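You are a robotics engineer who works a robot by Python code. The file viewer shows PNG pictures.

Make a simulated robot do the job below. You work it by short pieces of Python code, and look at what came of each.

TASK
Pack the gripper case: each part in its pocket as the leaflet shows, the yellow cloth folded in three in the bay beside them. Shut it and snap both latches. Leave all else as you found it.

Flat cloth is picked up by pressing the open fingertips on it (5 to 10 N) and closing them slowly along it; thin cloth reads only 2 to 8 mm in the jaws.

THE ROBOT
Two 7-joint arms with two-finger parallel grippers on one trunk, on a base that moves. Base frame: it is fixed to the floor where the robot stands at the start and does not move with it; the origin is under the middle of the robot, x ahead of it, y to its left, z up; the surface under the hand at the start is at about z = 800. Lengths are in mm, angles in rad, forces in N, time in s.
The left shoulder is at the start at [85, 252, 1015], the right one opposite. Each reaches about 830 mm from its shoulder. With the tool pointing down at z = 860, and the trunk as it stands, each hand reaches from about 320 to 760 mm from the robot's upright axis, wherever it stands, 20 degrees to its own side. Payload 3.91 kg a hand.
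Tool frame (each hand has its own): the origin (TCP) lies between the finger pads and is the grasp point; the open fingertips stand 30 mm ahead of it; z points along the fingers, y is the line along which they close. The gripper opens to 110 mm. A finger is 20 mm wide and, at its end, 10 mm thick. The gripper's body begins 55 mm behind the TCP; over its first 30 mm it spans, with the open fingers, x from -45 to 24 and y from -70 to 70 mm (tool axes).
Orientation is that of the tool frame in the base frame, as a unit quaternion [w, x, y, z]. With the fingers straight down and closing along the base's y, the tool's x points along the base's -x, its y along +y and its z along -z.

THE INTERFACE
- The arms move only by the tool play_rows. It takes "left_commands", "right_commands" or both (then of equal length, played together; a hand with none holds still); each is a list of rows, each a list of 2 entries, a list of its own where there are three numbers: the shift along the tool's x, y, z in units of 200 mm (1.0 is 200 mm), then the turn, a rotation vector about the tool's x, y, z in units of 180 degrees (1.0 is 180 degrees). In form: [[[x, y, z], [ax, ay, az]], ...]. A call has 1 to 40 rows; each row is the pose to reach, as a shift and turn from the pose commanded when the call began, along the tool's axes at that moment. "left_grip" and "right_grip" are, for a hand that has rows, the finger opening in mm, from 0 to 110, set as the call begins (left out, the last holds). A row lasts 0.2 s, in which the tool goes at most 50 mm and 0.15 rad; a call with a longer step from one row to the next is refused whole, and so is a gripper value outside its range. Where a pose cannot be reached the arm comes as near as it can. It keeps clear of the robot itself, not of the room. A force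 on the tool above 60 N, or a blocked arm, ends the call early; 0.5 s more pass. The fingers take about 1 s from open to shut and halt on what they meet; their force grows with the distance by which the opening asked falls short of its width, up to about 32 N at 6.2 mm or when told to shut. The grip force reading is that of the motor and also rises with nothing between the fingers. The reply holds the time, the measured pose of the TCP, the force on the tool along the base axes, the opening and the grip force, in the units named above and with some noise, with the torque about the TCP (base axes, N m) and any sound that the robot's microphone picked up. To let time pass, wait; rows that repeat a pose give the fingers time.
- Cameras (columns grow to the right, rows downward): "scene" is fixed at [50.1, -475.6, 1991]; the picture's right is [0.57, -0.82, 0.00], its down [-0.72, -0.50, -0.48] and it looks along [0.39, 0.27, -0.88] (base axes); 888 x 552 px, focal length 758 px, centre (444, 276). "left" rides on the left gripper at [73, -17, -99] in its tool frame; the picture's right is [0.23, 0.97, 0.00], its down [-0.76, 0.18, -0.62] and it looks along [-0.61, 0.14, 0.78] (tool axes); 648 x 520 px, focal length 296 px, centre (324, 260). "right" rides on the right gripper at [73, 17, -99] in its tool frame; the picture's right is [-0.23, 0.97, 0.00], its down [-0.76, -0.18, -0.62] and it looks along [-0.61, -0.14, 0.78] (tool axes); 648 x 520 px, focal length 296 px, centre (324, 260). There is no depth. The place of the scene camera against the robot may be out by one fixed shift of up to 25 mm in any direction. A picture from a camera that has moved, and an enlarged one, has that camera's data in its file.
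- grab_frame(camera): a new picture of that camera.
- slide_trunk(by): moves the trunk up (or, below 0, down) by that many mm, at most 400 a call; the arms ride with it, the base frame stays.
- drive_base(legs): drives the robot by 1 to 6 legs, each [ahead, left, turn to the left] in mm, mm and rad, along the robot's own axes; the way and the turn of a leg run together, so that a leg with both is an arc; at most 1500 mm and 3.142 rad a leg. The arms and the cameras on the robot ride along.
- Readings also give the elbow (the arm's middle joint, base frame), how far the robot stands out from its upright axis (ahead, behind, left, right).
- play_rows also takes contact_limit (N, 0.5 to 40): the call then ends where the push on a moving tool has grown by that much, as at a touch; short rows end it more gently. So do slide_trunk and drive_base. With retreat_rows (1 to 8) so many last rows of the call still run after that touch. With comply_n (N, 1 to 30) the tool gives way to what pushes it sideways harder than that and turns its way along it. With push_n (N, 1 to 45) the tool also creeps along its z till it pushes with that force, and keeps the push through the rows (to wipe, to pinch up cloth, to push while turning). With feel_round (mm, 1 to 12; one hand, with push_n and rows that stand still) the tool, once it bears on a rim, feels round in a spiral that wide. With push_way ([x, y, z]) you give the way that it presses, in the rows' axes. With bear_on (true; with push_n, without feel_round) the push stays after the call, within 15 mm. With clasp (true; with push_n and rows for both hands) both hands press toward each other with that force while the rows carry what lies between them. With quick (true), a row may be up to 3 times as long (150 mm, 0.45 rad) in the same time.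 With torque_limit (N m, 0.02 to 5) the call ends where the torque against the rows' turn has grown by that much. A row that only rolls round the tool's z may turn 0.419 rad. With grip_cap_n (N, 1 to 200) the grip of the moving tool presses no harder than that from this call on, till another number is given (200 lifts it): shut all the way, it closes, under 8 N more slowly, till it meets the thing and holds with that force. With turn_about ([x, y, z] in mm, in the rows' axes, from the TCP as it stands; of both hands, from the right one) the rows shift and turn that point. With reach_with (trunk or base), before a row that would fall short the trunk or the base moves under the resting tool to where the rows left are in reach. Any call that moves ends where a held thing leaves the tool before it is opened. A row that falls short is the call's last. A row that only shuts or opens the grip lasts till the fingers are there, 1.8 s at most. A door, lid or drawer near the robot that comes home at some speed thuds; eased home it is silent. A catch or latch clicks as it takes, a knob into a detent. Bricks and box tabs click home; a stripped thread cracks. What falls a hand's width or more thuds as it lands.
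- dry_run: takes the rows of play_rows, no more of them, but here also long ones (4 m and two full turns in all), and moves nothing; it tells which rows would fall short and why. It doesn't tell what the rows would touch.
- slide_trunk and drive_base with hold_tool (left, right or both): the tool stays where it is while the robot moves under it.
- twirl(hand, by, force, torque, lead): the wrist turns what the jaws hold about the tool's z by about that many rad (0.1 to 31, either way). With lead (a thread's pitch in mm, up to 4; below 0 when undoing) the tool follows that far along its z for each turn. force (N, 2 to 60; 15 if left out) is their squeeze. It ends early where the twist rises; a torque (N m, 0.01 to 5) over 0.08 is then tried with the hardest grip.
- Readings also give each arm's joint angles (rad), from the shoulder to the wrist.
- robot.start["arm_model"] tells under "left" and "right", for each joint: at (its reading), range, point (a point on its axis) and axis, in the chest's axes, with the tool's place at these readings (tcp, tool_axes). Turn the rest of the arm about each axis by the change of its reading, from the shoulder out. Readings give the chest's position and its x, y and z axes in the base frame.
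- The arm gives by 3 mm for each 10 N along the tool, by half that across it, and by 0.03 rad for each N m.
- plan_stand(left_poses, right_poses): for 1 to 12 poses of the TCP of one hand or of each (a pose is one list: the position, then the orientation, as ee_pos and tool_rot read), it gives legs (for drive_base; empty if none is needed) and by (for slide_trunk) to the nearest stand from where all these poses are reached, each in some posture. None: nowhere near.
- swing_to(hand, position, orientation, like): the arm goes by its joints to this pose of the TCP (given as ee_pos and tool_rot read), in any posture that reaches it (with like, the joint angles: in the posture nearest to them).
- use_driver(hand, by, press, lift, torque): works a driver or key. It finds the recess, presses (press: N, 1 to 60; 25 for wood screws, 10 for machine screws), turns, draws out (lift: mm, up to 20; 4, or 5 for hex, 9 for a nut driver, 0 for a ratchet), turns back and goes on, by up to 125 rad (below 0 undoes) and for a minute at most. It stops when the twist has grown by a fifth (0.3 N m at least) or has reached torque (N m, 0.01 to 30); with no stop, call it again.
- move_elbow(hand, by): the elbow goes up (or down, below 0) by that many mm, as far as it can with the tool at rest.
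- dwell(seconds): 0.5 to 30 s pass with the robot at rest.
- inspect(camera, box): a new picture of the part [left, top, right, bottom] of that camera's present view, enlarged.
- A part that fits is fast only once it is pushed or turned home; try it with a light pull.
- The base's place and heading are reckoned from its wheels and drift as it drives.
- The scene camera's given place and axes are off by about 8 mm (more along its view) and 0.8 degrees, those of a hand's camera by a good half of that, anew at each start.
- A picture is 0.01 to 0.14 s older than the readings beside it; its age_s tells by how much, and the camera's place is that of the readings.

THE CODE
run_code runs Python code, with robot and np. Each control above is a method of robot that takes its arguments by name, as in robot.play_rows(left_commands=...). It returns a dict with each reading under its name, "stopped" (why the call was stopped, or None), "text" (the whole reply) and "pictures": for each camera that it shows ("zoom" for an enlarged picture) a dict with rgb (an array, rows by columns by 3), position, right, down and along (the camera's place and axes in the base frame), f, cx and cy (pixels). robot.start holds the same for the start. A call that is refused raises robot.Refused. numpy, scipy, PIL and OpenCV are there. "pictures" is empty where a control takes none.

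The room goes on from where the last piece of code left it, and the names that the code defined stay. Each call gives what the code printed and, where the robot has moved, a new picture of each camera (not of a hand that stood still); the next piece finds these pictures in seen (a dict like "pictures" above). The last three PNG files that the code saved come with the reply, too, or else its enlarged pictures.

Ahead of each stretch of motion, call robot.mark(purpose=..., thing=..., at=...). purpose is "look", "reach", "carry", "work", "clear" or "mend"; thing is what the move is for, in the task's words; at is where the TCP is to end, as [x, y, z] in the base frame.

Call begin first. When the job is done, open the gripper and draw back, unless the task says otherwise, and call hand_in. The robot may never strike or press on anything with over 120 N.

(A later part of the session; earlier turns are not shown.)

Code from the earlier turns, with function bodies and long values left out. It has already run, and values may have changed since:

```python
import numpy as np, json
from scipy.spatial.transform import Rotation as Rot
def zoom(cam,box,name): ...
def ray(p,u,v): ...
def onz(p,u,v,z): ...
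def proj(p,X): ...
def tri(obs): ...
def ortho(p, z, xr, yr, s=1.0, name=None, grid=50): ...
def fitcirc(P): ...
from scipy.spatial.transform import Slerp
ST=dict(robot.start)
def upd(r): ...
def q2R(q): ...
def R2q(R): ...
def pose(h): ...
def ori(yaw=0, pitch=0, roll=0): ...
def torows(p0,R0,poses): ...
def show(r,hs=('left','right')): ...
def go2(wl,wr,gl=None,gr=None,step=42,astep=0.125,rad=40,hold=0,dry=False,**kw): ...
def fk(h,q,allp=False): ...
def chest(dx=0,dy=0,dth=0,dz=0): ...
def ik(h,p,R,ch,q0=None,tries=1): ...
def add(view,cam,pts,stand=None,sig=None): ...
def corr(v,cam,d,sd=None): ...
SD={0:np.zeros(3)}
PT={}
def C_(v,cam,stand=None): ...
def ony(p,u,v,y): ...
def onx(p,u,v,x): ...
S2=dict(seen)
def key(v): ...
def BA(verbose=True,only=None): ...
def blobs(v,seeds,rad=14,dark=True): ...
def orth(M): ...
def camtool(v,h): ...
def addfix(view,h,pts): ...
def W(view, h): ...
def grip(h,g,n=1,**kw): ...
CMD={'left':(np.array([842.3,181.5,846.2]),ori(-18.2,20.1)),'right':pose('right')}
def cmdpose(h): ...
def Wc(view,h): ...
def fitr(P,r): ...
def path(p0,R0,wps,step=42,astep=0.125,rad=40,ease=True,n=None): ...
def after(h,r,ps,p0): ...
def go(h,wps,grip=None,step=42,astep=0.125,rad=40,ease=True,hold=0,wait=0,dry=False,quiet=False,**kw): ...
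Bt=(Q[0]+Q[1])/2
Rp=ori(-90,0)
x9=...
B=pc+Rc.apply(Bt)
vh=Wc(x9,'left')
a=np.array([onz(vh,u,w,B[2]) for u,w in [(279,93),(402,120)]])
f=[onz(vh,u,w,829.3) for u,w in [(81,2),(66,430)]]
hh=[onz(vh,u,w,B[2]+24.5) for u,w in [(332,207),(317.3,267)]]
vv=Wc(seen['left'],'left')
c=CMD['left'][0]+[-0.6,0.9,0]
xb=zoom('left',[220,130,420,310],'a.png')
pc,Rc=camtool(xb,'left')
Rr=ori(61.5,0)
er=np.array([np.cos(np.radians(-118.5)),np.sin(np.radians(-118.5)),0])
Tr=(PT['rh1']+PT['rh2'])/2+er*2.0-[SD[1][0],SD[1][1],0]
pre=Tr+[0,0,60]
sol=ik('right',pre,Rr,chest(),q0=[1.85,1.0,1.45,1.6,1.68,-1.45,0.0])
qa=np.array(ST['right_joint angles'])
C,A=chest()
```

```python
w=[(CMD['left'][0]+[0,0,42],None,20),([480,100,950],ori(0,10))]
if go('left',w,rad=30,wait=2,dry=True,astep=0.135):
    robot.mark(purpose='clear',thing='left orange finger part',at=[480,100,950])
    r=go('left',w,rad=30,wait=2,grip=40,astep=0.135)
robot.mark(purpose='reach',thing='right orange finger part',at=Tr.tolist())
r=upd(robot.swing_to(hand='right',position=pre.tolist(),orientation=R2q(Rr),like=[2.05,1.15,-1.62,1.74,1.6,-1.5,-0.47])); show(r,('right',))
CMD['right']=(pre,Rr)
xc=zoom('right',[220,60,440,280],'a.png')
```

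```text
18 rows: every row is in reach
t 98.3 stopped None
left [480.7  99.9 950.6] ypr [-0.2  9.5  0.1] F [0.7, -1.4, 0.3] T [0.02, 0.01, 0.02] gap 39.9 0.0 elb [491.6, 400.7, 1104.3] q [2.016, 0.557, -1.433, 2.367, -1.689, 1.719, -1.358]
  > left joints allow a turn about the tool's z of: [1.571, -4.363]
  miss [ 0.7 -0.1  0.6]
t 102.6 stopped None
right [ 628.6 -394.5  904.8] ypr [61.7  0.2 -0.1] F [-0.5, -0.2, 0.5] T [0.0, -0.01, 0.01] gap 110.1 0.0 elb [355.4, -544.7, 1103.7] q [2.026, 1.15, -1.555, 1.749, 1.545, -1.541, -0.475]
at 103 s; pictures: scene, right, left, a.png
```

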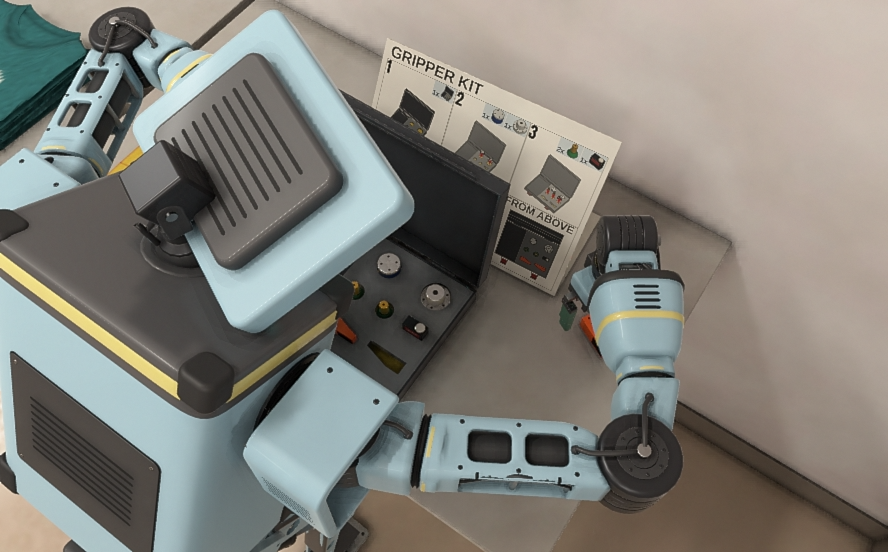

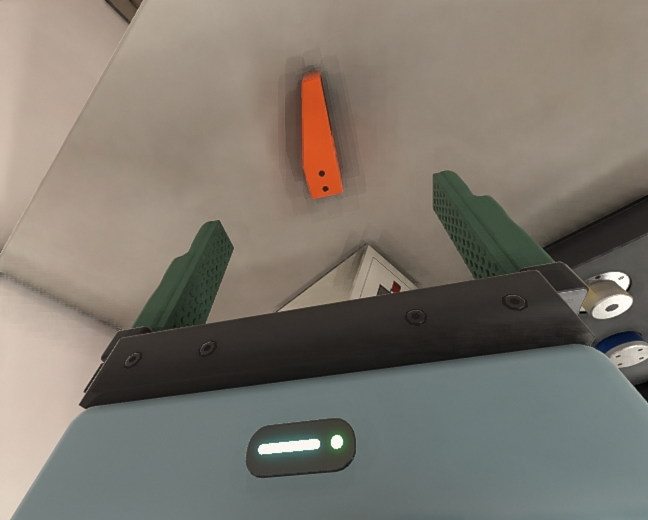

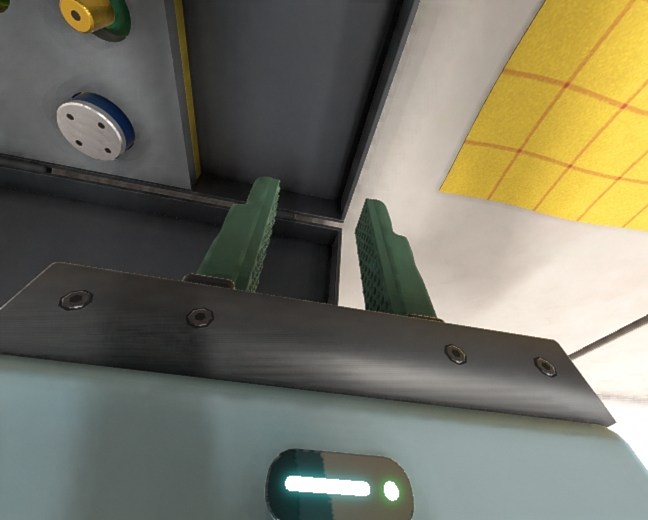

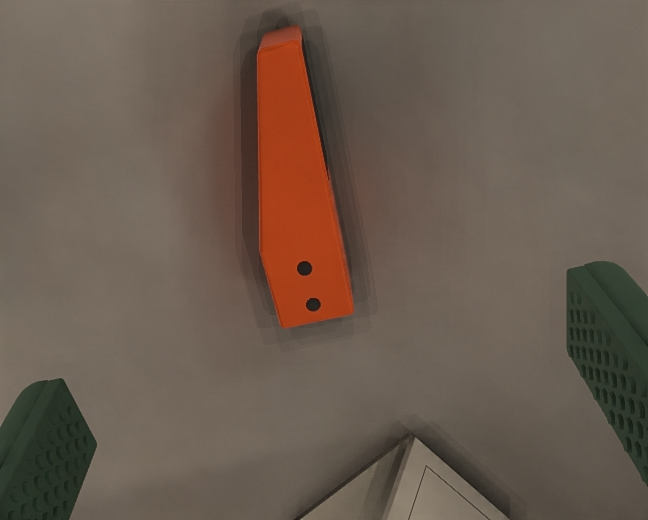

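```python
S9=dict(seen)
v=Wc(xc,'right'); pc,Rc=camtool(xc,'right'); print(pc)
for z in (822,825,828):
    Q=np.array([Rc.inv().apply(onz(v,u,w,z)-pc) for u,w in [(257,53),(303,42),(355,315),(281,328),(259.5,250),(313.3,304.7),(304.7,268.3)]]); print(z,np.round(Q[:,:2],1).tolist(),'len',np.linalg.norm(Q[1]-Q[2]))
print([np.round(Rc.inv().apply(onz(v,u,w,800)-pc),1) for u,w in [(263,33),(301,25)]])
vv=Wc(S9['left'],'left')
print('cloth corner',onz(vv,440,191,801),'edge',[np.round(onz(vv,u,w,801)) for u,w in [(465,141),(503,70),(545,2),(489,200),(534,211),(578,221),(640,231)]])
print('bay floor corners',onz(vv,200,175,803),onz(vv,341,199,803),'rim',onz(vv,343,222,831),onz(vv,419,2,831),'foam',onz(vv,191,190,830))
```

```text
[ 629.27076282 -392.4385944   903.44606494]
822 [[54.7, -0.0], [54.4, 10.9], [-15.5, 9.9], [-14.6, -12.1], [9.5, -12.0], [-9.6, -1.2], [1.6, -1.1]] len 69.87579295486948
825 [[55.0, 0.2], [54.8, 10.9], [-14.0, 10.0], [-13.1, -11.7], [10.6, -11.5], [-8.2, -0.9], [2.8, -0.8]] len 68.7589126137812
828 [[55.4, 0.5], [55.1, 11.0], [-12.5, 10.1], [-11.7, -11.2], [11.6, -11.1], [-6.8, -0.6], [4.0, -0.6]] len 67.64203227269287
[array([ 56. ,   0.8, 103.2]), array([ 55.5,  10.6, 103.2])]
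cloth corner [533.50376005 218.04173473 801.        ] edge [array([485., 214., 801.]), array([435., 211., 801.]), array([399., 212., 801.]), array([532., 267., 801.]), array([533., 317., 801.]), array([534., 367., 801.]), array([530., 438., 801.])]
bay floor corners [566.6231196    1.46096442 803.        ] [562.24974667 131.15856456 803.        ] rim [566.21567935 133.79417065 831.        ] [412.83120943 133.12864535 831.        ] foam [563.52847079   2.58230273 830.        ]
at 103 s; pictures: none, as the robot has not moved
```

```python
Rr=ori(60.9,0); Tg=CMD['right'][0]+Rc.apply([0,-0.9,0]); Tg[2]=844.5
r=go('right',[(Tg,Rr)],step=18,grip=42)
r=grip('right',0,grip_cap_n=25)
xd=zoom('right',[230,30,430,250],'a.png')
```

```text
t 104.3 stopped None
right [ 630.7 -393.8  844.8] ypr [61.2 -0.2  0.1] F [-0.2, -0.1, 0.5] T [0.03, 0.02, -0.02] gap 41.4 0.0 elb [363.5, -541.4, 1081.8] q [1.911, 1.124, -1.581, 1.712, 1.477, -1.428, -0.471]
  > right joints allow a turn about the tool's z of: [3.491, -2.443]
  miss [1.3 0.4 0.3]
t 105.5 stopped None
right [ 630.3 -394.1  844.8] ypr [61.2  0.1 -0.2] F [-0.9, -0.2, -0.9] T [0.02, -0.01, 0.0] gap 21.1 23.5 elb [360.6, -540.4, 1081.5] q [1.909, 1.131, -1.58, 1.717, 1.475, -1.421, -0.471]
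  > right joints allow a turn about the tool's z of: [3.491, -2.443]
at 106 s; pictures: scene, right, a.png
```

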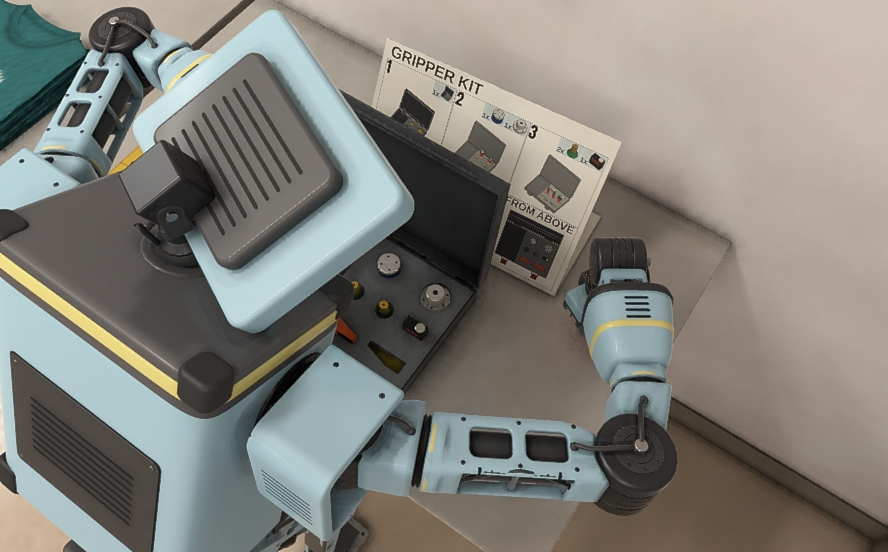

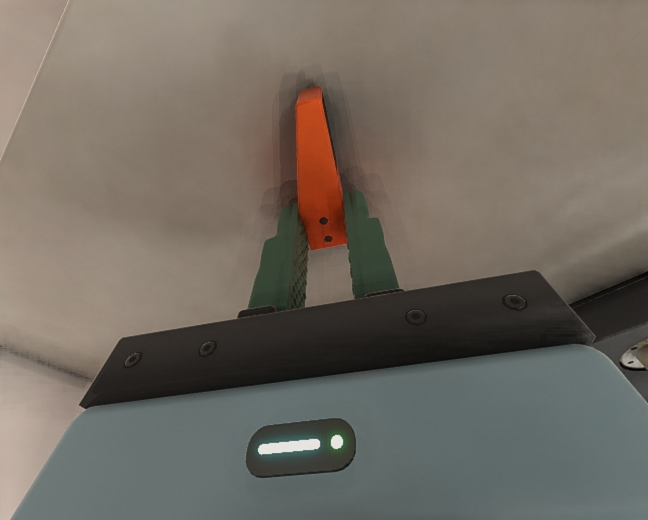

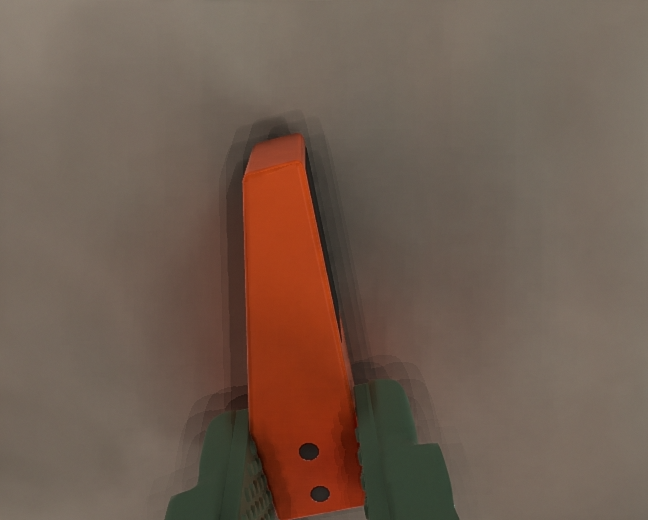

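```python
v=Wc(xd,'right'); pc,Rc=camtool(xd,'right'); print(pc)
for z in (822,825):
    Q=np.array([Rc.inv().apply(onz(v,u,w,z)-pc) for u,w in [(243,178),(306,162),(365,506),(320,493.5),(309,452)]]); print(z,np.round(Q,1).tolist())
Qb=[Rc.inv().apply(onz(v,u,w,800)-pc) for u,w in [(254,144),(304,132)]]; print(np.round(Qb,1))
sc=C_(S2['scene'],'scene'); sc2=dict(sc); sc2['position']=sc['position']-[124,-1,0]
for a,b in (((336,297),(412,212)),((205,79),(273,11)),((165,427),(247,332))): print('head',tri([(sc,*a),(sc2,*b)]))
qL=[1.9,0.5,-1.5,2.0,-1.7,1.6,-1.5]; qR=[1.9,0.0,-1.5,1.0,1.7,-1.5,1.5]
for bx,by in ((-20,130),(-40,150),(0,150)):
    ch=chest(bx-124.6,by); print(bx,by)
    print('  Rfinger',ik('right',[384,-168,865],ori(-90,0),ch,q0=[1.9,1.0,-1.5,2.0,1.6,-1.5,2.5]))
    for nm,pl,pr in (('pick',[345,243,830],[512,243,830]),('top',[358,150,1095],[528,150,1095]),('end',[358,40,850],[528,40,850])):
        print('  ',nm,'L',ik('left',pl,ori(0,12),ch,q0=qL),'\n        R',ik('right',pr,ori(0,8),ch,q0=qR))
```

```text
[ 631.06367207 -392.7365023   843.3100962 ]
822 [[54.7, 0.7, 21.1], [54.7, 11.4, 21.1], [-15.3, 8.6, 21.3], [-9.7, -0.5, 21.3], [1.2, -0.4, 21.3]]
825 [[55.2, 1.1, 18.1], [55.2, 11.5, 18.1], [-13.1, 8.8, 18.3], [-7.7, -0.1, 18.3], [3.0, -0.0, 18.3]]
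[[56.1  1.8 43.1]
 [55.9 11.4 43.1]]
head (array([ 263.9617727 , -212.61342893, 1305.19937229]), [array([0.8, 0.7]), array([-0.8, -0.7])])
head (array([ 392.66298346,   79.99880775, 1321.97192357]), [array([-2.2, -2.2]), array([2. , 2.1])])
head (array([  76.7191201 , -131.57554088, 1235.91042925]), [array([-1.1, -0.9]), array([1. , 0.8])])
-20 130
  Rfinger {'err': 0.0, 'aerr': 0.0, 'q': array([ 1.94,  1.17, -1.6 ,  2.21,  1.44, -1.48,  2.61]), 'elb': array([ 205., -417., 1088.])}
   pick L {'err': 0.0, 'aerr': 0.0, 'q': array([ 2.01,  0.59, -1.86,  2.34, -2.04,  1.43, -1.32]), 'elb': array([ 341.,  542., 1082.])} 
        R {'err': 0.0, 'aerr': 0.0, 'q': array([ 1.92, -0.16, -1.65,  1.1 ,  1.32, -1.42,  1.29]), 'elb': array([ 368.,  -40., 1057.])}
   top L {'err': 0.0, 'aerr': 0.0, 'q': array([ 2.56,  0.32, -1.49,  2.01, -1.27,  1.61, -1.43]), 'elb': array([ 336.,  458., 1262.])} 
        R {'err': 0.0, 'aerr': 0.0, 'q': array([ 2.49,  0.08, -1.65,  1.24,  1.85, -1.61,  1.15]), 'elb': array([ 355., -119., 1243.])}
   end L {'err': 0.0, 'aerr': 0.0, 'q': array([ 2.07, -0.05, -1.79,  1.82, -1.83,  1.43, -1.23]), 'elb': array([ 380.,  335., 1102.])} 
        R {'err': 0.0, 'aerr': 0.0, 'q': array([ 2.02,  0.42, -1.7 ,  1.62,  1.37, -1.37,  1.22]), 'elb': array([ 364., -232., 1087.])}
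-40 150
  Rfinger {'err': 0.0, 'aerr': 0.0, 'q': array([ 1.96,  1.18, -1.62,  2.12,  1.45, -1.46,  2.52]), 'elb': array([ 182., -399., 1091.])}
   pick L {'err': 0.0, 'aerr': 0.0, 'q': array([ 2.02,  0.52, -1.85,  2.24, -2.01,  1.41, -1.35]), 'elb': array([ 331.,  543., 1085.])} 
        R {'err': 0.0, 'aerr': 0.0, 'q': array([ 1.92, -0.12, -1.65,  1.08,  1.33, -1.4 ,  1.23]), 'elb': array([ 352.,  -32., 1058.])}
   top L {'err': 0.0, 'aerr': 0.0, 'q': array([ 2.55,  0.26, -1.51,  1.91, -1.29,  1.61, -1.48]), 'elb': array([ 321.,  458., 1262.])} 
        R {'err': 0.0, 'aerr': 0.0, 'q': array([ 2.49,  0.11, -1.67,  1.2 ,  1.85, -1.61,  1.08]), 'elb': array([ 336., -107., 1241.])}
   end L {'err': 0.0, 'aerr': 0.0, 'q': array([ 2.05, -0.1 , -1.77,  1.69, -1.83,  1.43, -1.31]), 'elb': array([ 357.,  341., 1095.])} 
        R {'err': 0.0, 'aerr': 0.0, 'q': array([ 2.01,  0.45, -1.69,  1.55,  1.38, -1.36,  1.14]), 'elb': array([ 341., -219., 1085.])}
0 150
  Rfinger {'err': 0.0, 'aerr': 0.0, 'q': array([ 1.9 ,  1.27, -1.57,  2.27,  1.43, -1.48,  2.58]), 'elb': array([ 196., -411., 1088.])}
   pick L {'err': 0.0, 'aerr': 0.0, 'q': array([ 2.03,  0.5 , -1.89,  2.36, -2.04,  1.43, -1.21]), 'elb': array([ 374.,  535., 1087.])} 
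        R {'err': 0.0, 'aerr': 0.0, 'q': array([ 1.94, -0.07, -1.68,  1.28,  1.33, -1.41,  1.39]), 'elb': array([ 395.,  -49., 1063.])}
   top L {'err': 0.0, 'aerr': 0.0, 'q': array([ 2.56,  0.25, -1.46,  2.01, -1.25,  1.61, -1.36]), 'elb': array([ 359.,  456., 1267.])} 
        R {'err': 0.0, 'aerr': 0.0, 'q': array([ 2.5 ,  0.17, -1.64,  1.39,  1.85, -1.6 ,  1.22]), 'elb': array([ 373., -128., 1246.])}
   end L {'err': 0.0, 'aerr': 0.0, 'q': array([ 2.05, -0.12, -1.77,  1.8 , -1.84,  1.46, -1.18]), 'elb': array([ 395.,  333., 1096.])} 
        R {'err': 0.0, 'aerr': 0.0, 'q': array([ 2.02,  0.5 , -1.71,  1.73,  1.36, -1.37,  1.26]), 'elb': array([ 374., -237., 1088.])}
at 106 s; pictures: none, as the robot has not moved
```

```python
Bt=np.array([55.7,11.3,43.1])   # the tip's corner on the straight side, lower edge
def chest2(bx,by,x=28,z=1235,pit=21.5): return np.array([bx+x,by,z]),Rot.from_euler('y',pit,degrees=True).as_matrix()
qL=[1.7,0.5,-1.5,2.0,-1.9,1.4,-1.5]; qR=[1.7,0.0,-1.5,1.0,1.3,-1.3,1.5]
for bx,by in ((10,140),(40,140)):
    ch=chest2(bx,by); print(bx,by)
    print('  Rfinger',ik('right',[384,-168,865],ori(-90,0),ch,q0=[1.7,1.0,-1.5,2.0,1.3,-1.3,2.5]))
    for nm,pl,pr in (('pick',[345,243,830],[512,243,830]),('top',[358,150,1095],[528,150,1095]),('end',[358,40,850],[528,40,850])):
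        print('  ',nm,'L',ik('left',pl,ori(0,8),ch,q0=qL),'\n        R',ik('right',pr,ori(0,5),ch,q0=qR))
```

```text
10 140
  Rfinger {'err': 0.0, 'aerr': 0.0, 'q': array([ 1.03,  1.08, -1.05,  2.09,  1.07, -1.49,  2.49]), 'elb': array([ 177., -394., 1095.])}
   pick L {'err': 0.0, 'aerr': 0.0, 'q': array([ 1.55,  0.54, -1.88,  2.12, -2.28,  1.36, -1.41]), 'elb': array([ 330.,  539., 1105.])} 
        R {'err': 0.0, 'aerr': 0.0, 'q': array([ 1.51, -0.2 , -1.58,  0.91,  1.1 , -1.33,  1.16]), 'elb': array([ 347.,  -18., 1092.])}
   top L {'err': 0.0, 'aerr': 0.0, 'q': array([ 2.29,  0.27, -1.7 ,  2.1 , -1.44,  1.41, -1.33]), 'elb': array([ 368.,  452., 1334.])} 
        R {'err': 0.0, 'aerr': 0.0, 'q': array([ 2.19,  0.14, -1.74,  1.4 ,  1.75, -1.46,  1.24]), 'elb': array([ 382., -129., 1303.])}
   end L {'err': 0.0, 'aerr': 0.0, 'q': array([ 1.6 , -0.07, -1.83,  1.62, -2.07,  1.4 , -1.34]), 'elb': array([ 364.,  339., 1109.])} 
        R {'err': 0.0, 'aerr': 0.0, 'q': array([ 1.59,  0.4 , -1.63,  1.47,  1.18, -1.31,  1.13]), 'elb': array([ 354., -214., 1116.])}
40 140
  Rfinger {'err': 0.0, 'aerr': 0.0, 'q': array([ 0.86,  1.11, -0.92,  2.19,  1.03, -1.52,  2.51]), 'elb': array([ 182., -399., 1087.])}
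   pick L {'err': 0.0, 'aerr': 0.0, 'q': array([ 1.54,  0.54, -1.92,  2.19, -2.33,  1.39, -1.33]), 'elb': array([ 358.,  538., 1099.])} 
        R {'err': 0.0, 'aerr': 0.0, 'q': array([ 1.5 , -0.14, -1.61,  1.08,  1.08, -1.36,  1.28]), 'elb': array([ 379.,  -35., 1086.])}
   top L {'err': 0.0, 'aerr': 0.0, 'q': array([ 2.3 ,  0.25, -1.68,  2.18, -1.43,  1.41, -1.23]), 'elb': array([ 397.,  446., 1338.])} 
        R {'err': 0.0, 'aerr': 0.0, 'q': array([ 2.2 ,  0.17, -1.73,  1.54,  1.75, -1.45,  1.34]), 'elb': array([ 410., -140., 1308.])}
   end L {'err': 0.0, 'aerr': 0.0, 'q': array([ 1.59, -0.08, -1.85,  1.7 , -2.1 ,  1.43, -1.25]), 'elb': array([ 392.,  335., 1105.])} 
        R {'err': 0.0, 'aerr': 0.0, 'q': array([ 1.59,  0.44, -1.65,  1.6 ,  1.15, -1.32,  1.23]), 'elb': array([ 379., -228., 1115.])}
at 106 s; pictures: none, as the robot has not moved
```

```python
robot.mark(purpose='carry',thing='right orange finger part',at=[384,-168,862])
r=upd(robot.slide_trunk(by=120)); show(r); print(r['chest position'],r['chest axes'])
if r['stopped'] is None and r['right_finger_gap']>19:
    r=upd(robot.drive_base(legs=[[-105,140,0]])); show(r); print(r['robot x, y, heading'],r['chest position']); STAND=2
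CMD['left']=pose('left'); CMD['right']=pose('right')
```

```text
t 107.5 stopped None
left [ 480.8  100.7 1069.7] ypr [-0.3  9.4  0.3] F [-0.6, 0.4, -0.2] T [0.03, 0.04, -0.01] gap 39.9 0.0 elb [436.7, 405.3, 1207.2] q [1.627, 0.562, -1.386, 2.208, -1.77, 1.74, -1.539]
right [ 629.6 -395.2  962.9] ypr [61.1  0.1  0.1] F [0.3, 0.4, -0.1] T [-0.02, -0.01, -0.02] gap 21.1 24.5 elb [341.8, -501.6, 1146.0] q [1.229, 0.929, -1.033, 1.471, 1.253, -1.625, -0.618]
[123.6, -0.1, 1249.2] [[0.9806, 0.0005, -0.1963], [-0.0005, 1.0, 0.0002], [0.1963, -0.0001, 0.9806]]
t 109.9 stopped None
left [ 375.6  246.4 1070.2] ypr [-0.1  9.6  0.2] F [1.1, -0.4, -0.5] T [0.0, 0.0, 0.03] gap 39.9 0.1 elb [334.0, 555.5, 1207.4] q [1.628, 0.56, -1.386, 2.21, -1.77, 1.742, -1.538]
right [ 523.6 -247.9  963.8] ypr [61.2  0.1 -0.1] F [0.4, -0.3, 0.4] T [-0.03, -0.02, 0.02] gap 21.1 24.4 elb [236.6, -356.6, 1148.0] q [1.232, 0.93, -1.033, 1.473, 1.255, -1.627, -0.618]
[21.5, 144.4, 0.005] [17.4, 147.1, 1248.5]
at 110 s; pictures: scene, right, left
```

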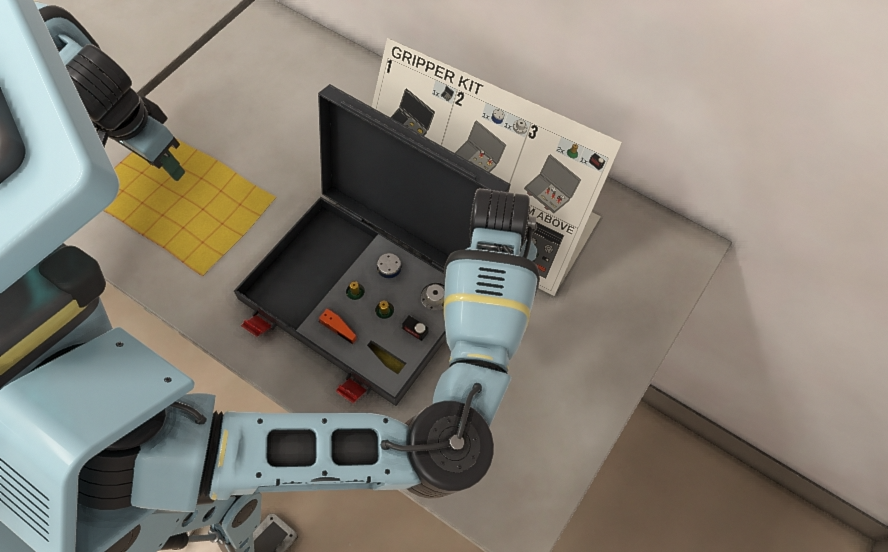

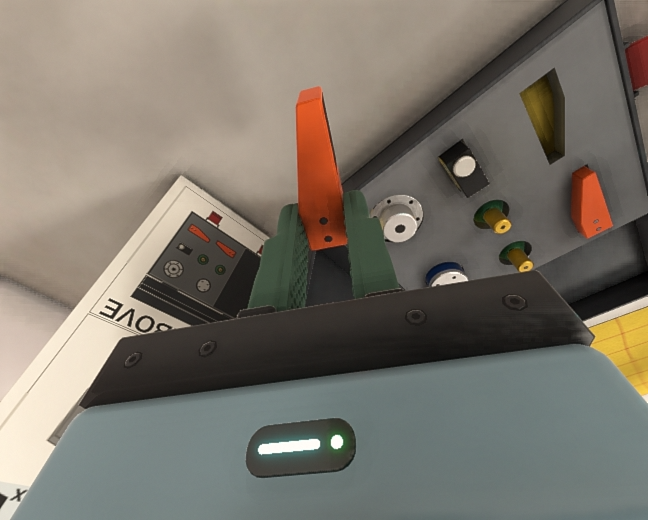

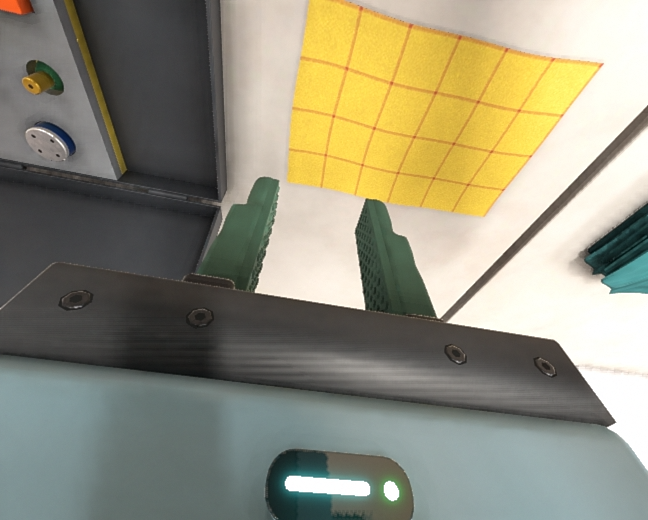

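```python
S10=dict(seen)
xe=zoom('right',[430,50,630,260],'a.png')
xf=zoom('scene',[90,120,290,290],'b.png')
xg=zoom('scene',[220,200,460,420],'c.png')
```

```text
at 110 s; pictures: a.png, b.png, c.png
```

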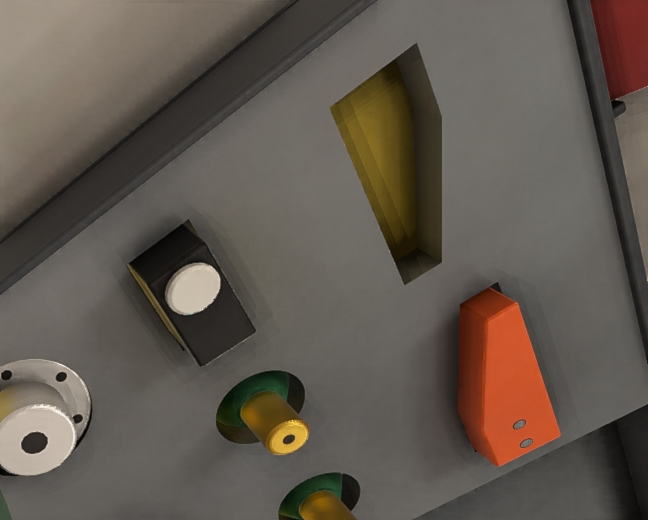

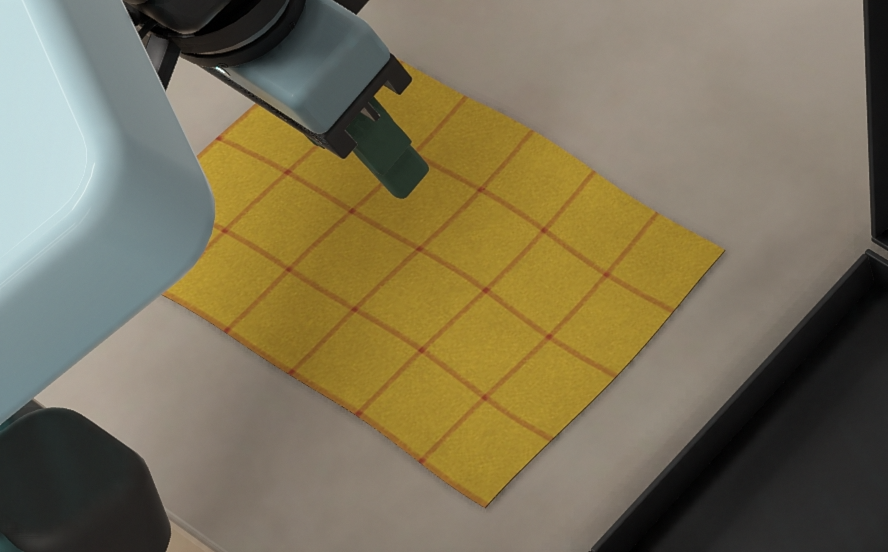

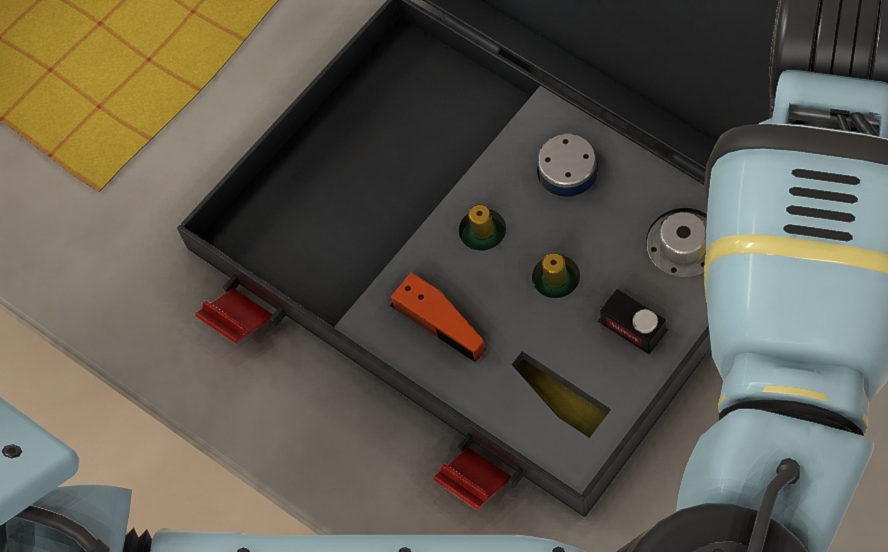

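```python
v=Wc(xe,'right')
for z in (826,828,830): 
    P=np.array([onz(v,u,w,z) for u,w in [(330,107),(417,43),(442,117),(442,262),(405,285)]]); print(z,np.round(P[:,:2],1).tolist(),np.linalg.norm(P[0]-P[4]))
P=np.array([onz(v,u,w,829) for u,w in [(330,107),(417,43),(442,117),(442,262),(405,285)]])
ang=np.degrees(np.arctan2(*(P[4]-P[0])[1::-1])); print(ang)
Rp=ori(-90,0); tgt=P[4]+[-1,-1,0]; tgt[2]=837; Tp=tgt-Rp.apply(Bt); print(Tp)
w=[([470,-230,945],ori(10,0)),(Tp+[3,-3,22],ori(-88,0)),(Tp,Rp,12)]
if go('right',w,rad=50,dry=True,astep=0.14):
    robot.mark(purpose='carry',thing='right orange finger part',at=(Tp-[0,0,20]).tolist())
    r=go('right',w,rad=50,hold=1,astep=0.14)
    xh=zoom('right',[230,30,430,250],'a.png')
    s9=zoom('scene',[340,320,430,395],'b.png')
```

```text
826 [[392.3, -180.2], [368.3, -180.1], [368.3, -155.1], [380.6, -108.1], [392.3, -108.0]] 72.1997533053565
828 [[393.0, -181.3], [369.1, -181.1], [369.1, -156.4], [381.3, -109.7], [393.0, -109.7]] 71.60840712930295
830 [[393.7, -182.3], [370.0, -182.2], [370.0, -157.6], [382.1, -111.3], [393.6, -111.3]] 71.01706095324937
90.04041396551501
[ 380.98752849 -167.19035016  880.1       ]
23 rows: every row is in reach
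t 114.7 stopped None
right [ 382.2 -168.8  881. ] ypr [-89.8  -0.1  -0.1] F [-0.7, 0.7, -0.5] T [-0.03, 0.0, -0.02] gap 21.1 24.8 elb [152.4, -378.3, 1087.3] q [0.73, 1.016, -0.864, 2.028, 1.038, -1.567, 2.395]
  > right joints allow a turn about the tool's z of: [0.873, -5.411]
  miss [ 1.2 -1.6  0.9]
at 115 s; pictures: scene, right, a.png, b.png
```

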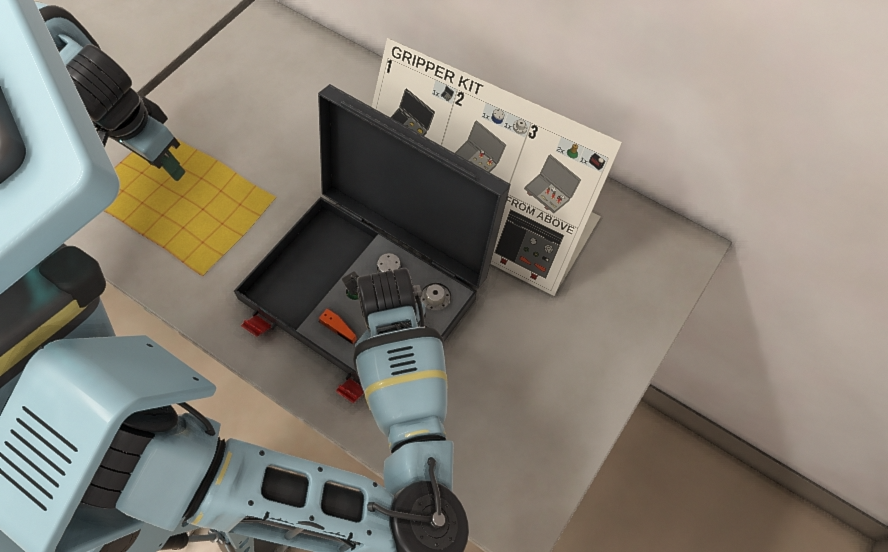

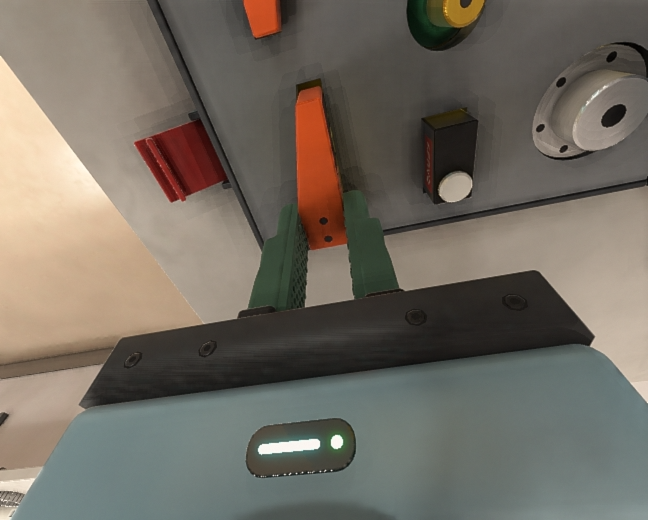

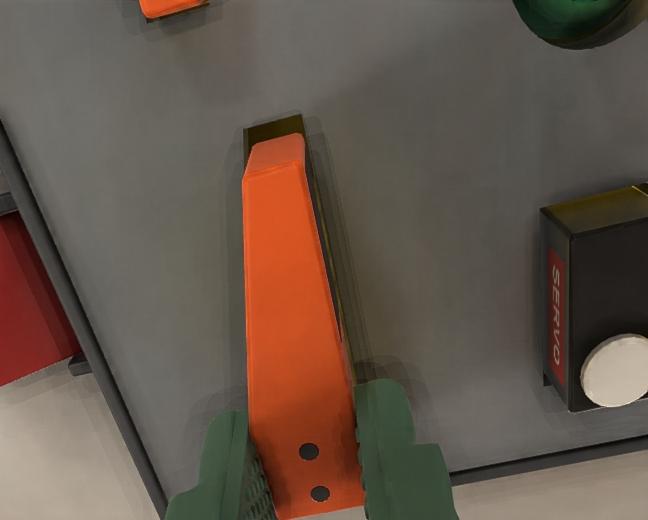

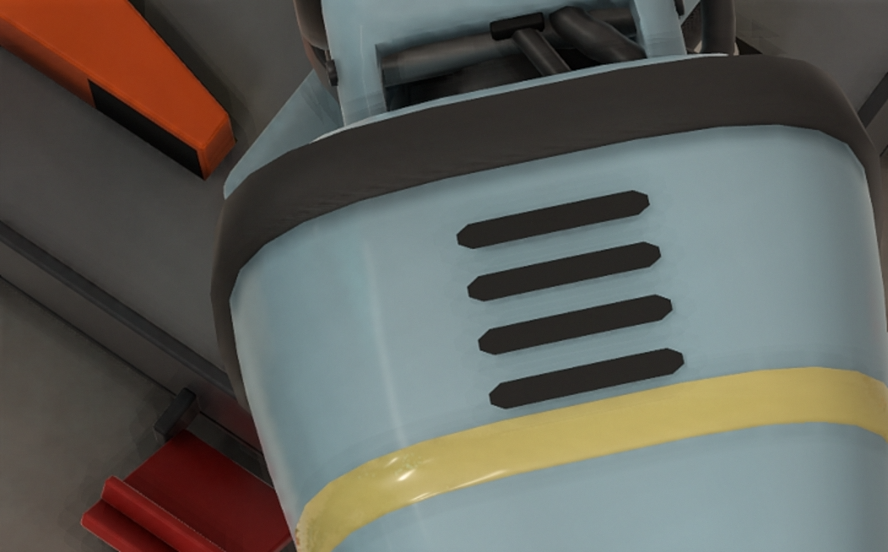

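```python
S11=dict(seen)
pc,Rc=camtool(xh,'right'); B=pc+Rc.apply(Bt); vh=Wc(xh,'right'); print(pc,B)
a=np.array([onz(vh,u,w,B[2]) for u,w in [(253,144),(304,131.5)]]); print(a)
for h in (6,8,10):
    b=np.array([onz(vh,u,w,B[2]-h) for u,w in [(243,128),(302,113.5),(354,380)]])
    print(h,'offset',np.round(b[:2].mean(0)-a.mean(0)-[0,1,0],1)[:2],np.round(b[1]-b[0],1),'side',np.degrees(np.arctan2(*(b[1]-b[2])[1::-1])))
f=[onz(vh,u,w,829.3) for u,w in [(2,122),(168,500)]]; print('front edge',f,np.degrees(np.arctan2(*(f[0]-f[1])[1::-1])))
hh=[onz(vh,u,w,B[2]+24.5) for u,w in [(305,163),(355,400)]]; print('part side',np.degrees(np.arctan2(*(hh[0]-hh[1])[1::-1])),'tool',np.degrees(np.arctan2(*Rc.apply([1,0,0])[1::-1])))
xi=zoom('right',[110,90,280,230],'a.png')
```

```text
[ 381.43028156 -167.83206899  880.17591335] [ 392.67009939 -112.1645699   837.01822528]
[[ 382.95768139 -111.77459369  837.01822528]
 [ 392.76333841 -111.9305886   837.01822528]]
6 offset [-0.8  1.2] [11.6 -0.2  0. ] side 89.55857779692964
8 offset [-0.9  1. ] [11.8 -0.2  0. ] side 89.55857779692964
10 offset [-1.1  0.7] [11.9 -0.2  0. ] side 89.55857779692964
front edge [array([335.87739176, -98.33420743, 829.3       ]), array([ 336.30584739, -190.05998784,  829.3       ])] 90.26762945760376
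part side 90.2024303513834 tool 90.07619207068036
at 115 s; pictures: a.png
```

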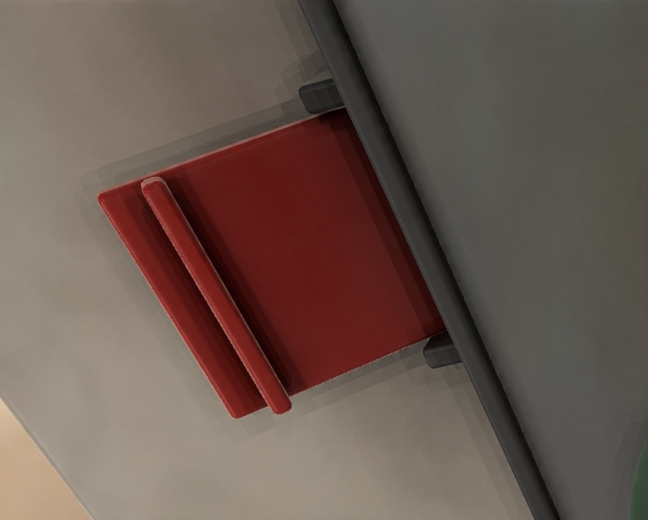

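```python
c=CMD['right'][0]+[-0.7,0.7,0]
r=go('right',[([c[0],c[1],878],Rp),([c[0],c[1],856.5],Rp)],step=3.5,rad=1,contact_limit=5)
xj=zoom('right',[230,30,430,250],'a.png')
pc,Rc=camtool(xj,'right'); print('seated at',pc+Rc.apply(Bt))
```

```text
t 117.1 stopped stopped in row 9 (right hand): the force on the tool changed by as much as was asked; the commanded pose now lies on the row's line, as far along as the tool got
right [ 381.6 -166.4  861.3] ypr [-89.8  -0.2   0. ] F [-0.1, 0.2, 0.6] T [0.04, -0.01, -0.02] gap 21.1 24.6 elb [151.6, -373.7, 1077.2] q [0.702, 0.997, -0.88, 1.991, 1.002, -1.529, 2.381]
  > right joints allow a turn about the tool's z of: [1.047, -5.585]
  > stopped in row 9 (right hand): the force on the tool changed by as much as was asked; the commanded pose now lies on the row's line, as far along as the tool got
  miss [1.3 0.1 4.8]
seated at [ 391.55697042 -110.92043177  817.49575423]
at 117 s; pictures: scene, right, a.png
```

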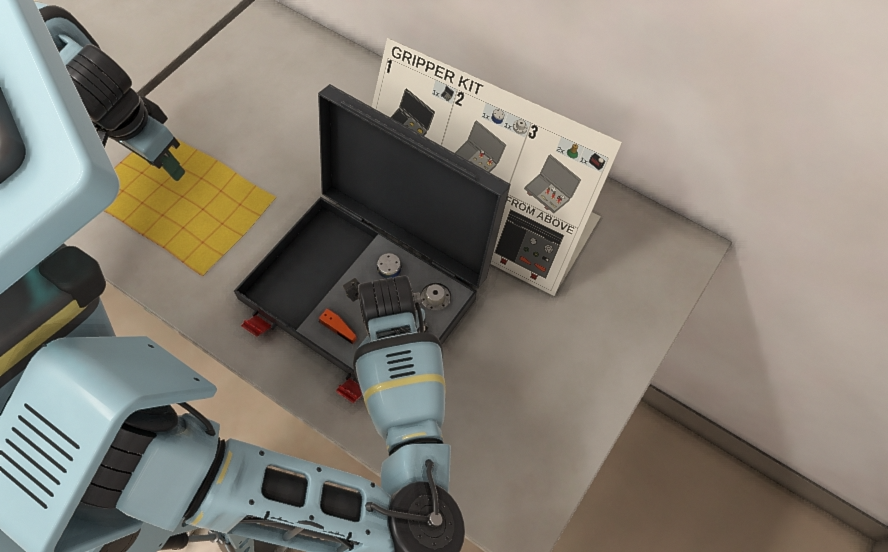

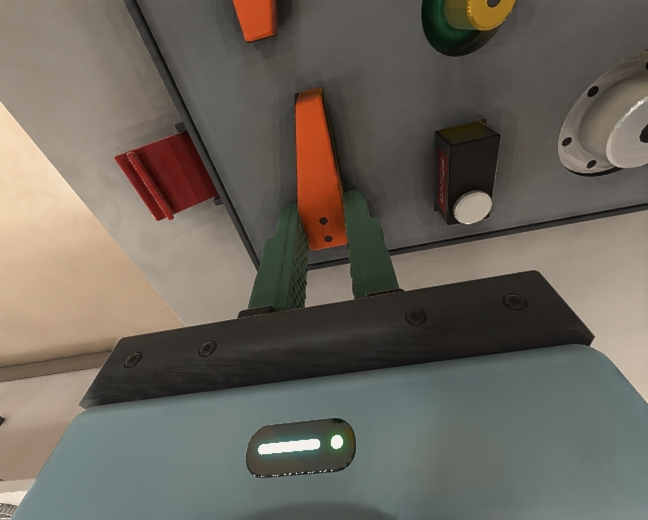

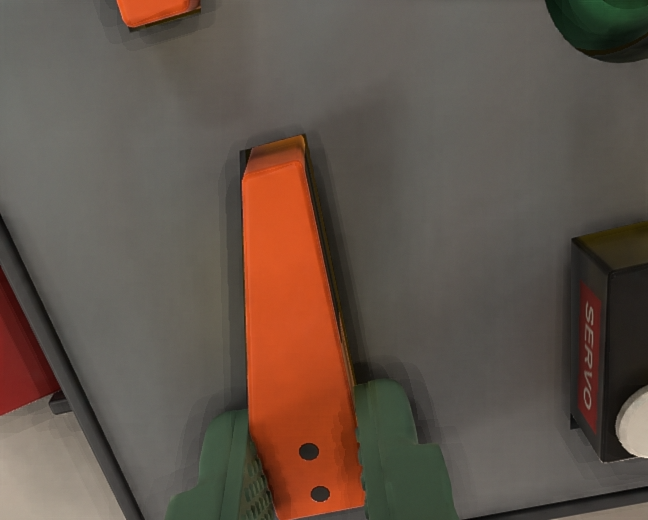

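```python
vv=Wc(S10['left'],'left')
ortho(vv,801,(290,600),(-30,560),1.8,'a.png',50)
print('right edge',[np.round(onz(vv,u,w,801),1) for u,w in [(287.5,181.5),(289,149),(292.5,108),(301,57)]])
print('left corners',onz(vv,485,217,801),onz(vv,603,63.5,801))
print('cyl',onz(vv,46.5,143,846),'foam BL',onz(vv,117,180,830),'rim BL',onz(vv,220,203,831),onz(vv,207,2,831),onz(vv,221,2,800))
v=C_(xf,'scene'); print('scene right edge',[np.round(onz(v,u,w,801),1) for u,w in [(725,250),(672,311),(617,377),(553,440),(486,507)]])
v=C_(xg,'scene'); print('bay rim inner',[np.round(onz(v,u,w,831),1) for u,w in [(185,227),(333,328),(539,86),(402,-1)]],'outer FL',onz(v,177,228,831))
```

```text
right edge [array([531.6, 223.2, 801. ]), array([483.7, 219.1, 801. ]), array([433.6, 216.7, 801. ]), array([382.6, 218.4, 801. ])]
left corners [523.80842032 521.92764422 801.        ] [320.98324195 515.65038331 801.        ]
cyl [514.16378207 -44.03767477 846.        ] foam BL [560.99516559   8.67245179 830.        ] rim BL [566.48438606 138.28577557 831.        ] [353.61934964 136.6242639  831.        ] [356.77125073 140.03008068 800.        ]
scene right edge [array([531.6, 218.3, 801. ]), array([482.9, 215.8, 801. ]), array([432.4, 212. , 801. ]), array([382.1, 213.7, 801. ]), array([330.4, 215. , 801. ])]
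bay rim inner [array([335.2, 130.9, 831. ]), array([334.4,   1. , 831. ]), array([560.1,   1.8, 831. ]), array([562.8, 127.1, 831. ])] outer FL [331.60084857 134.85912794 831.        ]
at 117 s; pictures: a.png
```

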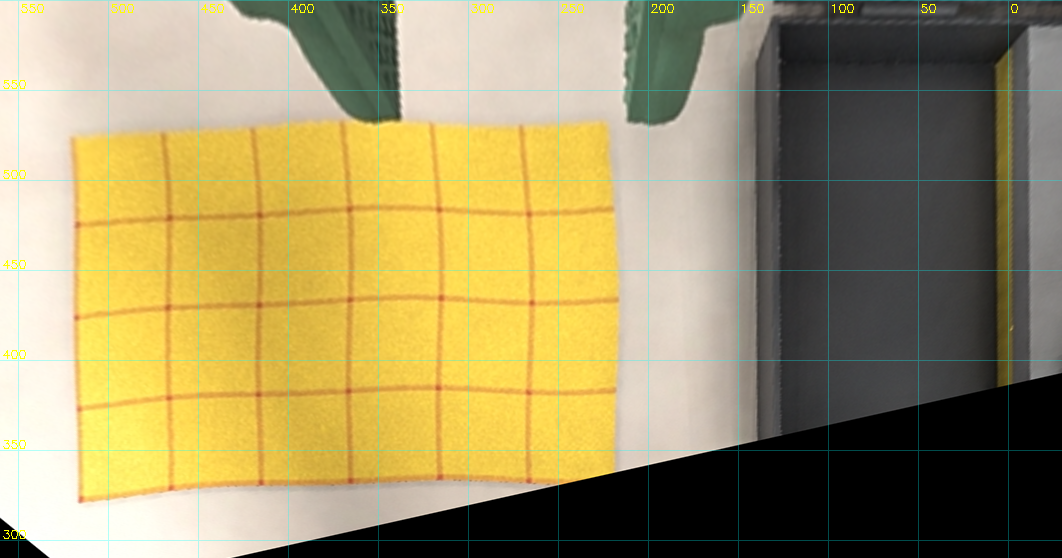

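```python
def go2(wl,wr,gl=None,gr=None,step=42,astep=0.125,rad=40,hold=0,wait=0,dry=False,n=None,ease=True,quiet=False,**kw):
    (pl,Rl),(pr,Rr_)=CMD['left'],CMD['right']
    if n is None: n=max(len(path(pl,Rl,wl,step,astep,rad,ease)),len(path(pr,Rr_,wr,step,astep,rad,ease)))
    A=[(pl,Rl)]*wait+path(pl,Rl,wl,step,astep,rad,ease,n=n);B=[(pr,Rr_)]*wait+path(pr,Rr_,wr,step,astep,rad,ease,n=n);A+=[A[-1]]*hold;B+=[B[-1]]*hold
    a=dict(left_commands=torows(pl,Rl,A),right_commands=torows(pr,Rr_,B))
    if dry:
        r=robot.dry_run(**a); print(len(A),'rows:',r['text']); return 'every row' in r['text']
    if gl is not None:a['left_grip']=gl
    if gr is not None:a['right_grip']=gr
    r=upd(robot.play_rows(**a,**kw))
    if not quiet: show(r); print('  miss',np.round(pose('left')[0]-A[-1][0],1),np.round(pose('right')[0]-B[-1][0],1))
    after('left',r,A,pl); after('right',r,B,pr); return r
RL=ori(0,8); RR=ori(0,3)
def tcp(R,tip): return np.array(tip,float)-R.apply([0,0,30])
seq=[(0,250,850),(0,250,803),(17,230,1000),(17,115,1095),(17,115,1050),(17,15,950),(17,120,850),(17,70,812)]
pl,Rl=CMD['left']; pr,Rr_=CMD['right']
A=[(pl,Rl),([360,246,980],RL),([350,248,920],RL)]+[(tcp(RL,[348+dx,y,z]),RL) for dx,y,z in seq]
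Bq=[(pr+[0,0,45],Rr_),([450,0,935],ori(-40,3)),([505,170,915],ori(-5,3))]+[(tcp(RR,[514+dx,y,z]),RR) for dx,y,z in seq]
def dens(p0,R0,W,k=3):
    out=[]
    for p,R in W:
        sl=Slerp([0,1],Rot.concatenate([R0,R]))
        for i in range(1,k+1): out.append((p0+(np.array(p)-p0)*i/k,sl(i/k)))
        p0,R0=np.array(p,float),R
    return out
print(robot.dry_run(left_commands=torows(pl,Rl,dens(pl,Rl,A)),right_commands=torows(pr,Rr_,dens(pr,Rr_,Bq)))['text'])
```

```text
every row is in reach
at 117 s; pictures: scene
```

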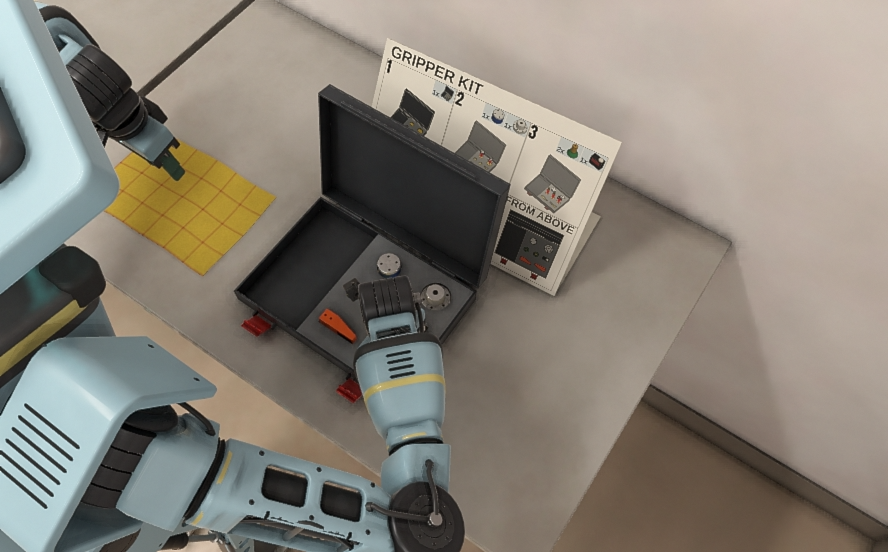

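```python
wl=[(tcp(RL,[346,249,830]),RL)]
wr=[(CMD['right'][0]+[0,0,45],None,20),([455,0,930],ori(-35,3)),([508,165,912],ori(-3,3)),(tcp(RR,[514,251,830]),RR,30)]
if go2(wl,wr,wait=2,dry=True,astep=0.135):
    robot.mark(purpose='reach',thing='yellow cloth, its two right corners',at=tcp(RR,[514,251,803]).tolist())
    r=go2(wl,wr,gl=40,gr=40,wait=2,astep=0.135)
```

```text
21 rows: every row is in reach
t 122.0 stopped None
left [341.9 250.7 858.7] ypr [-0.1  8.  -0.1] F [-0.1, -0.5, -0.8] T [0.02, 0.02, 0.0] gap 39.9 0.0 elb [295.5, 551.0, 1100.6] q [1.265, 0.571, -1.702, 2.1, -2.283, 1.456, -1.538]
right [513.  248.8 860.5] ypr [-0.1  3.1  0. ] F [0.3, 0.1, -0.6] T [-0.01, 0.01, -0.03] gap 40.0 0.0 elb [315.0, 8.0, 1100.4] q [1.258, -0.258, -1.318, 0.766, 0.916, -1.436, 1.002]
  > left joints allow a turn about the tool's z of: [1.92, -5.236]
  > right joints allow a turn about the tool's z of: [1.745, -4.014]
  miss [ 0.1  1.7 -1. ] [ 0.6 -2.2  0.5]
at 122 s; pictures: scene, right, left
```

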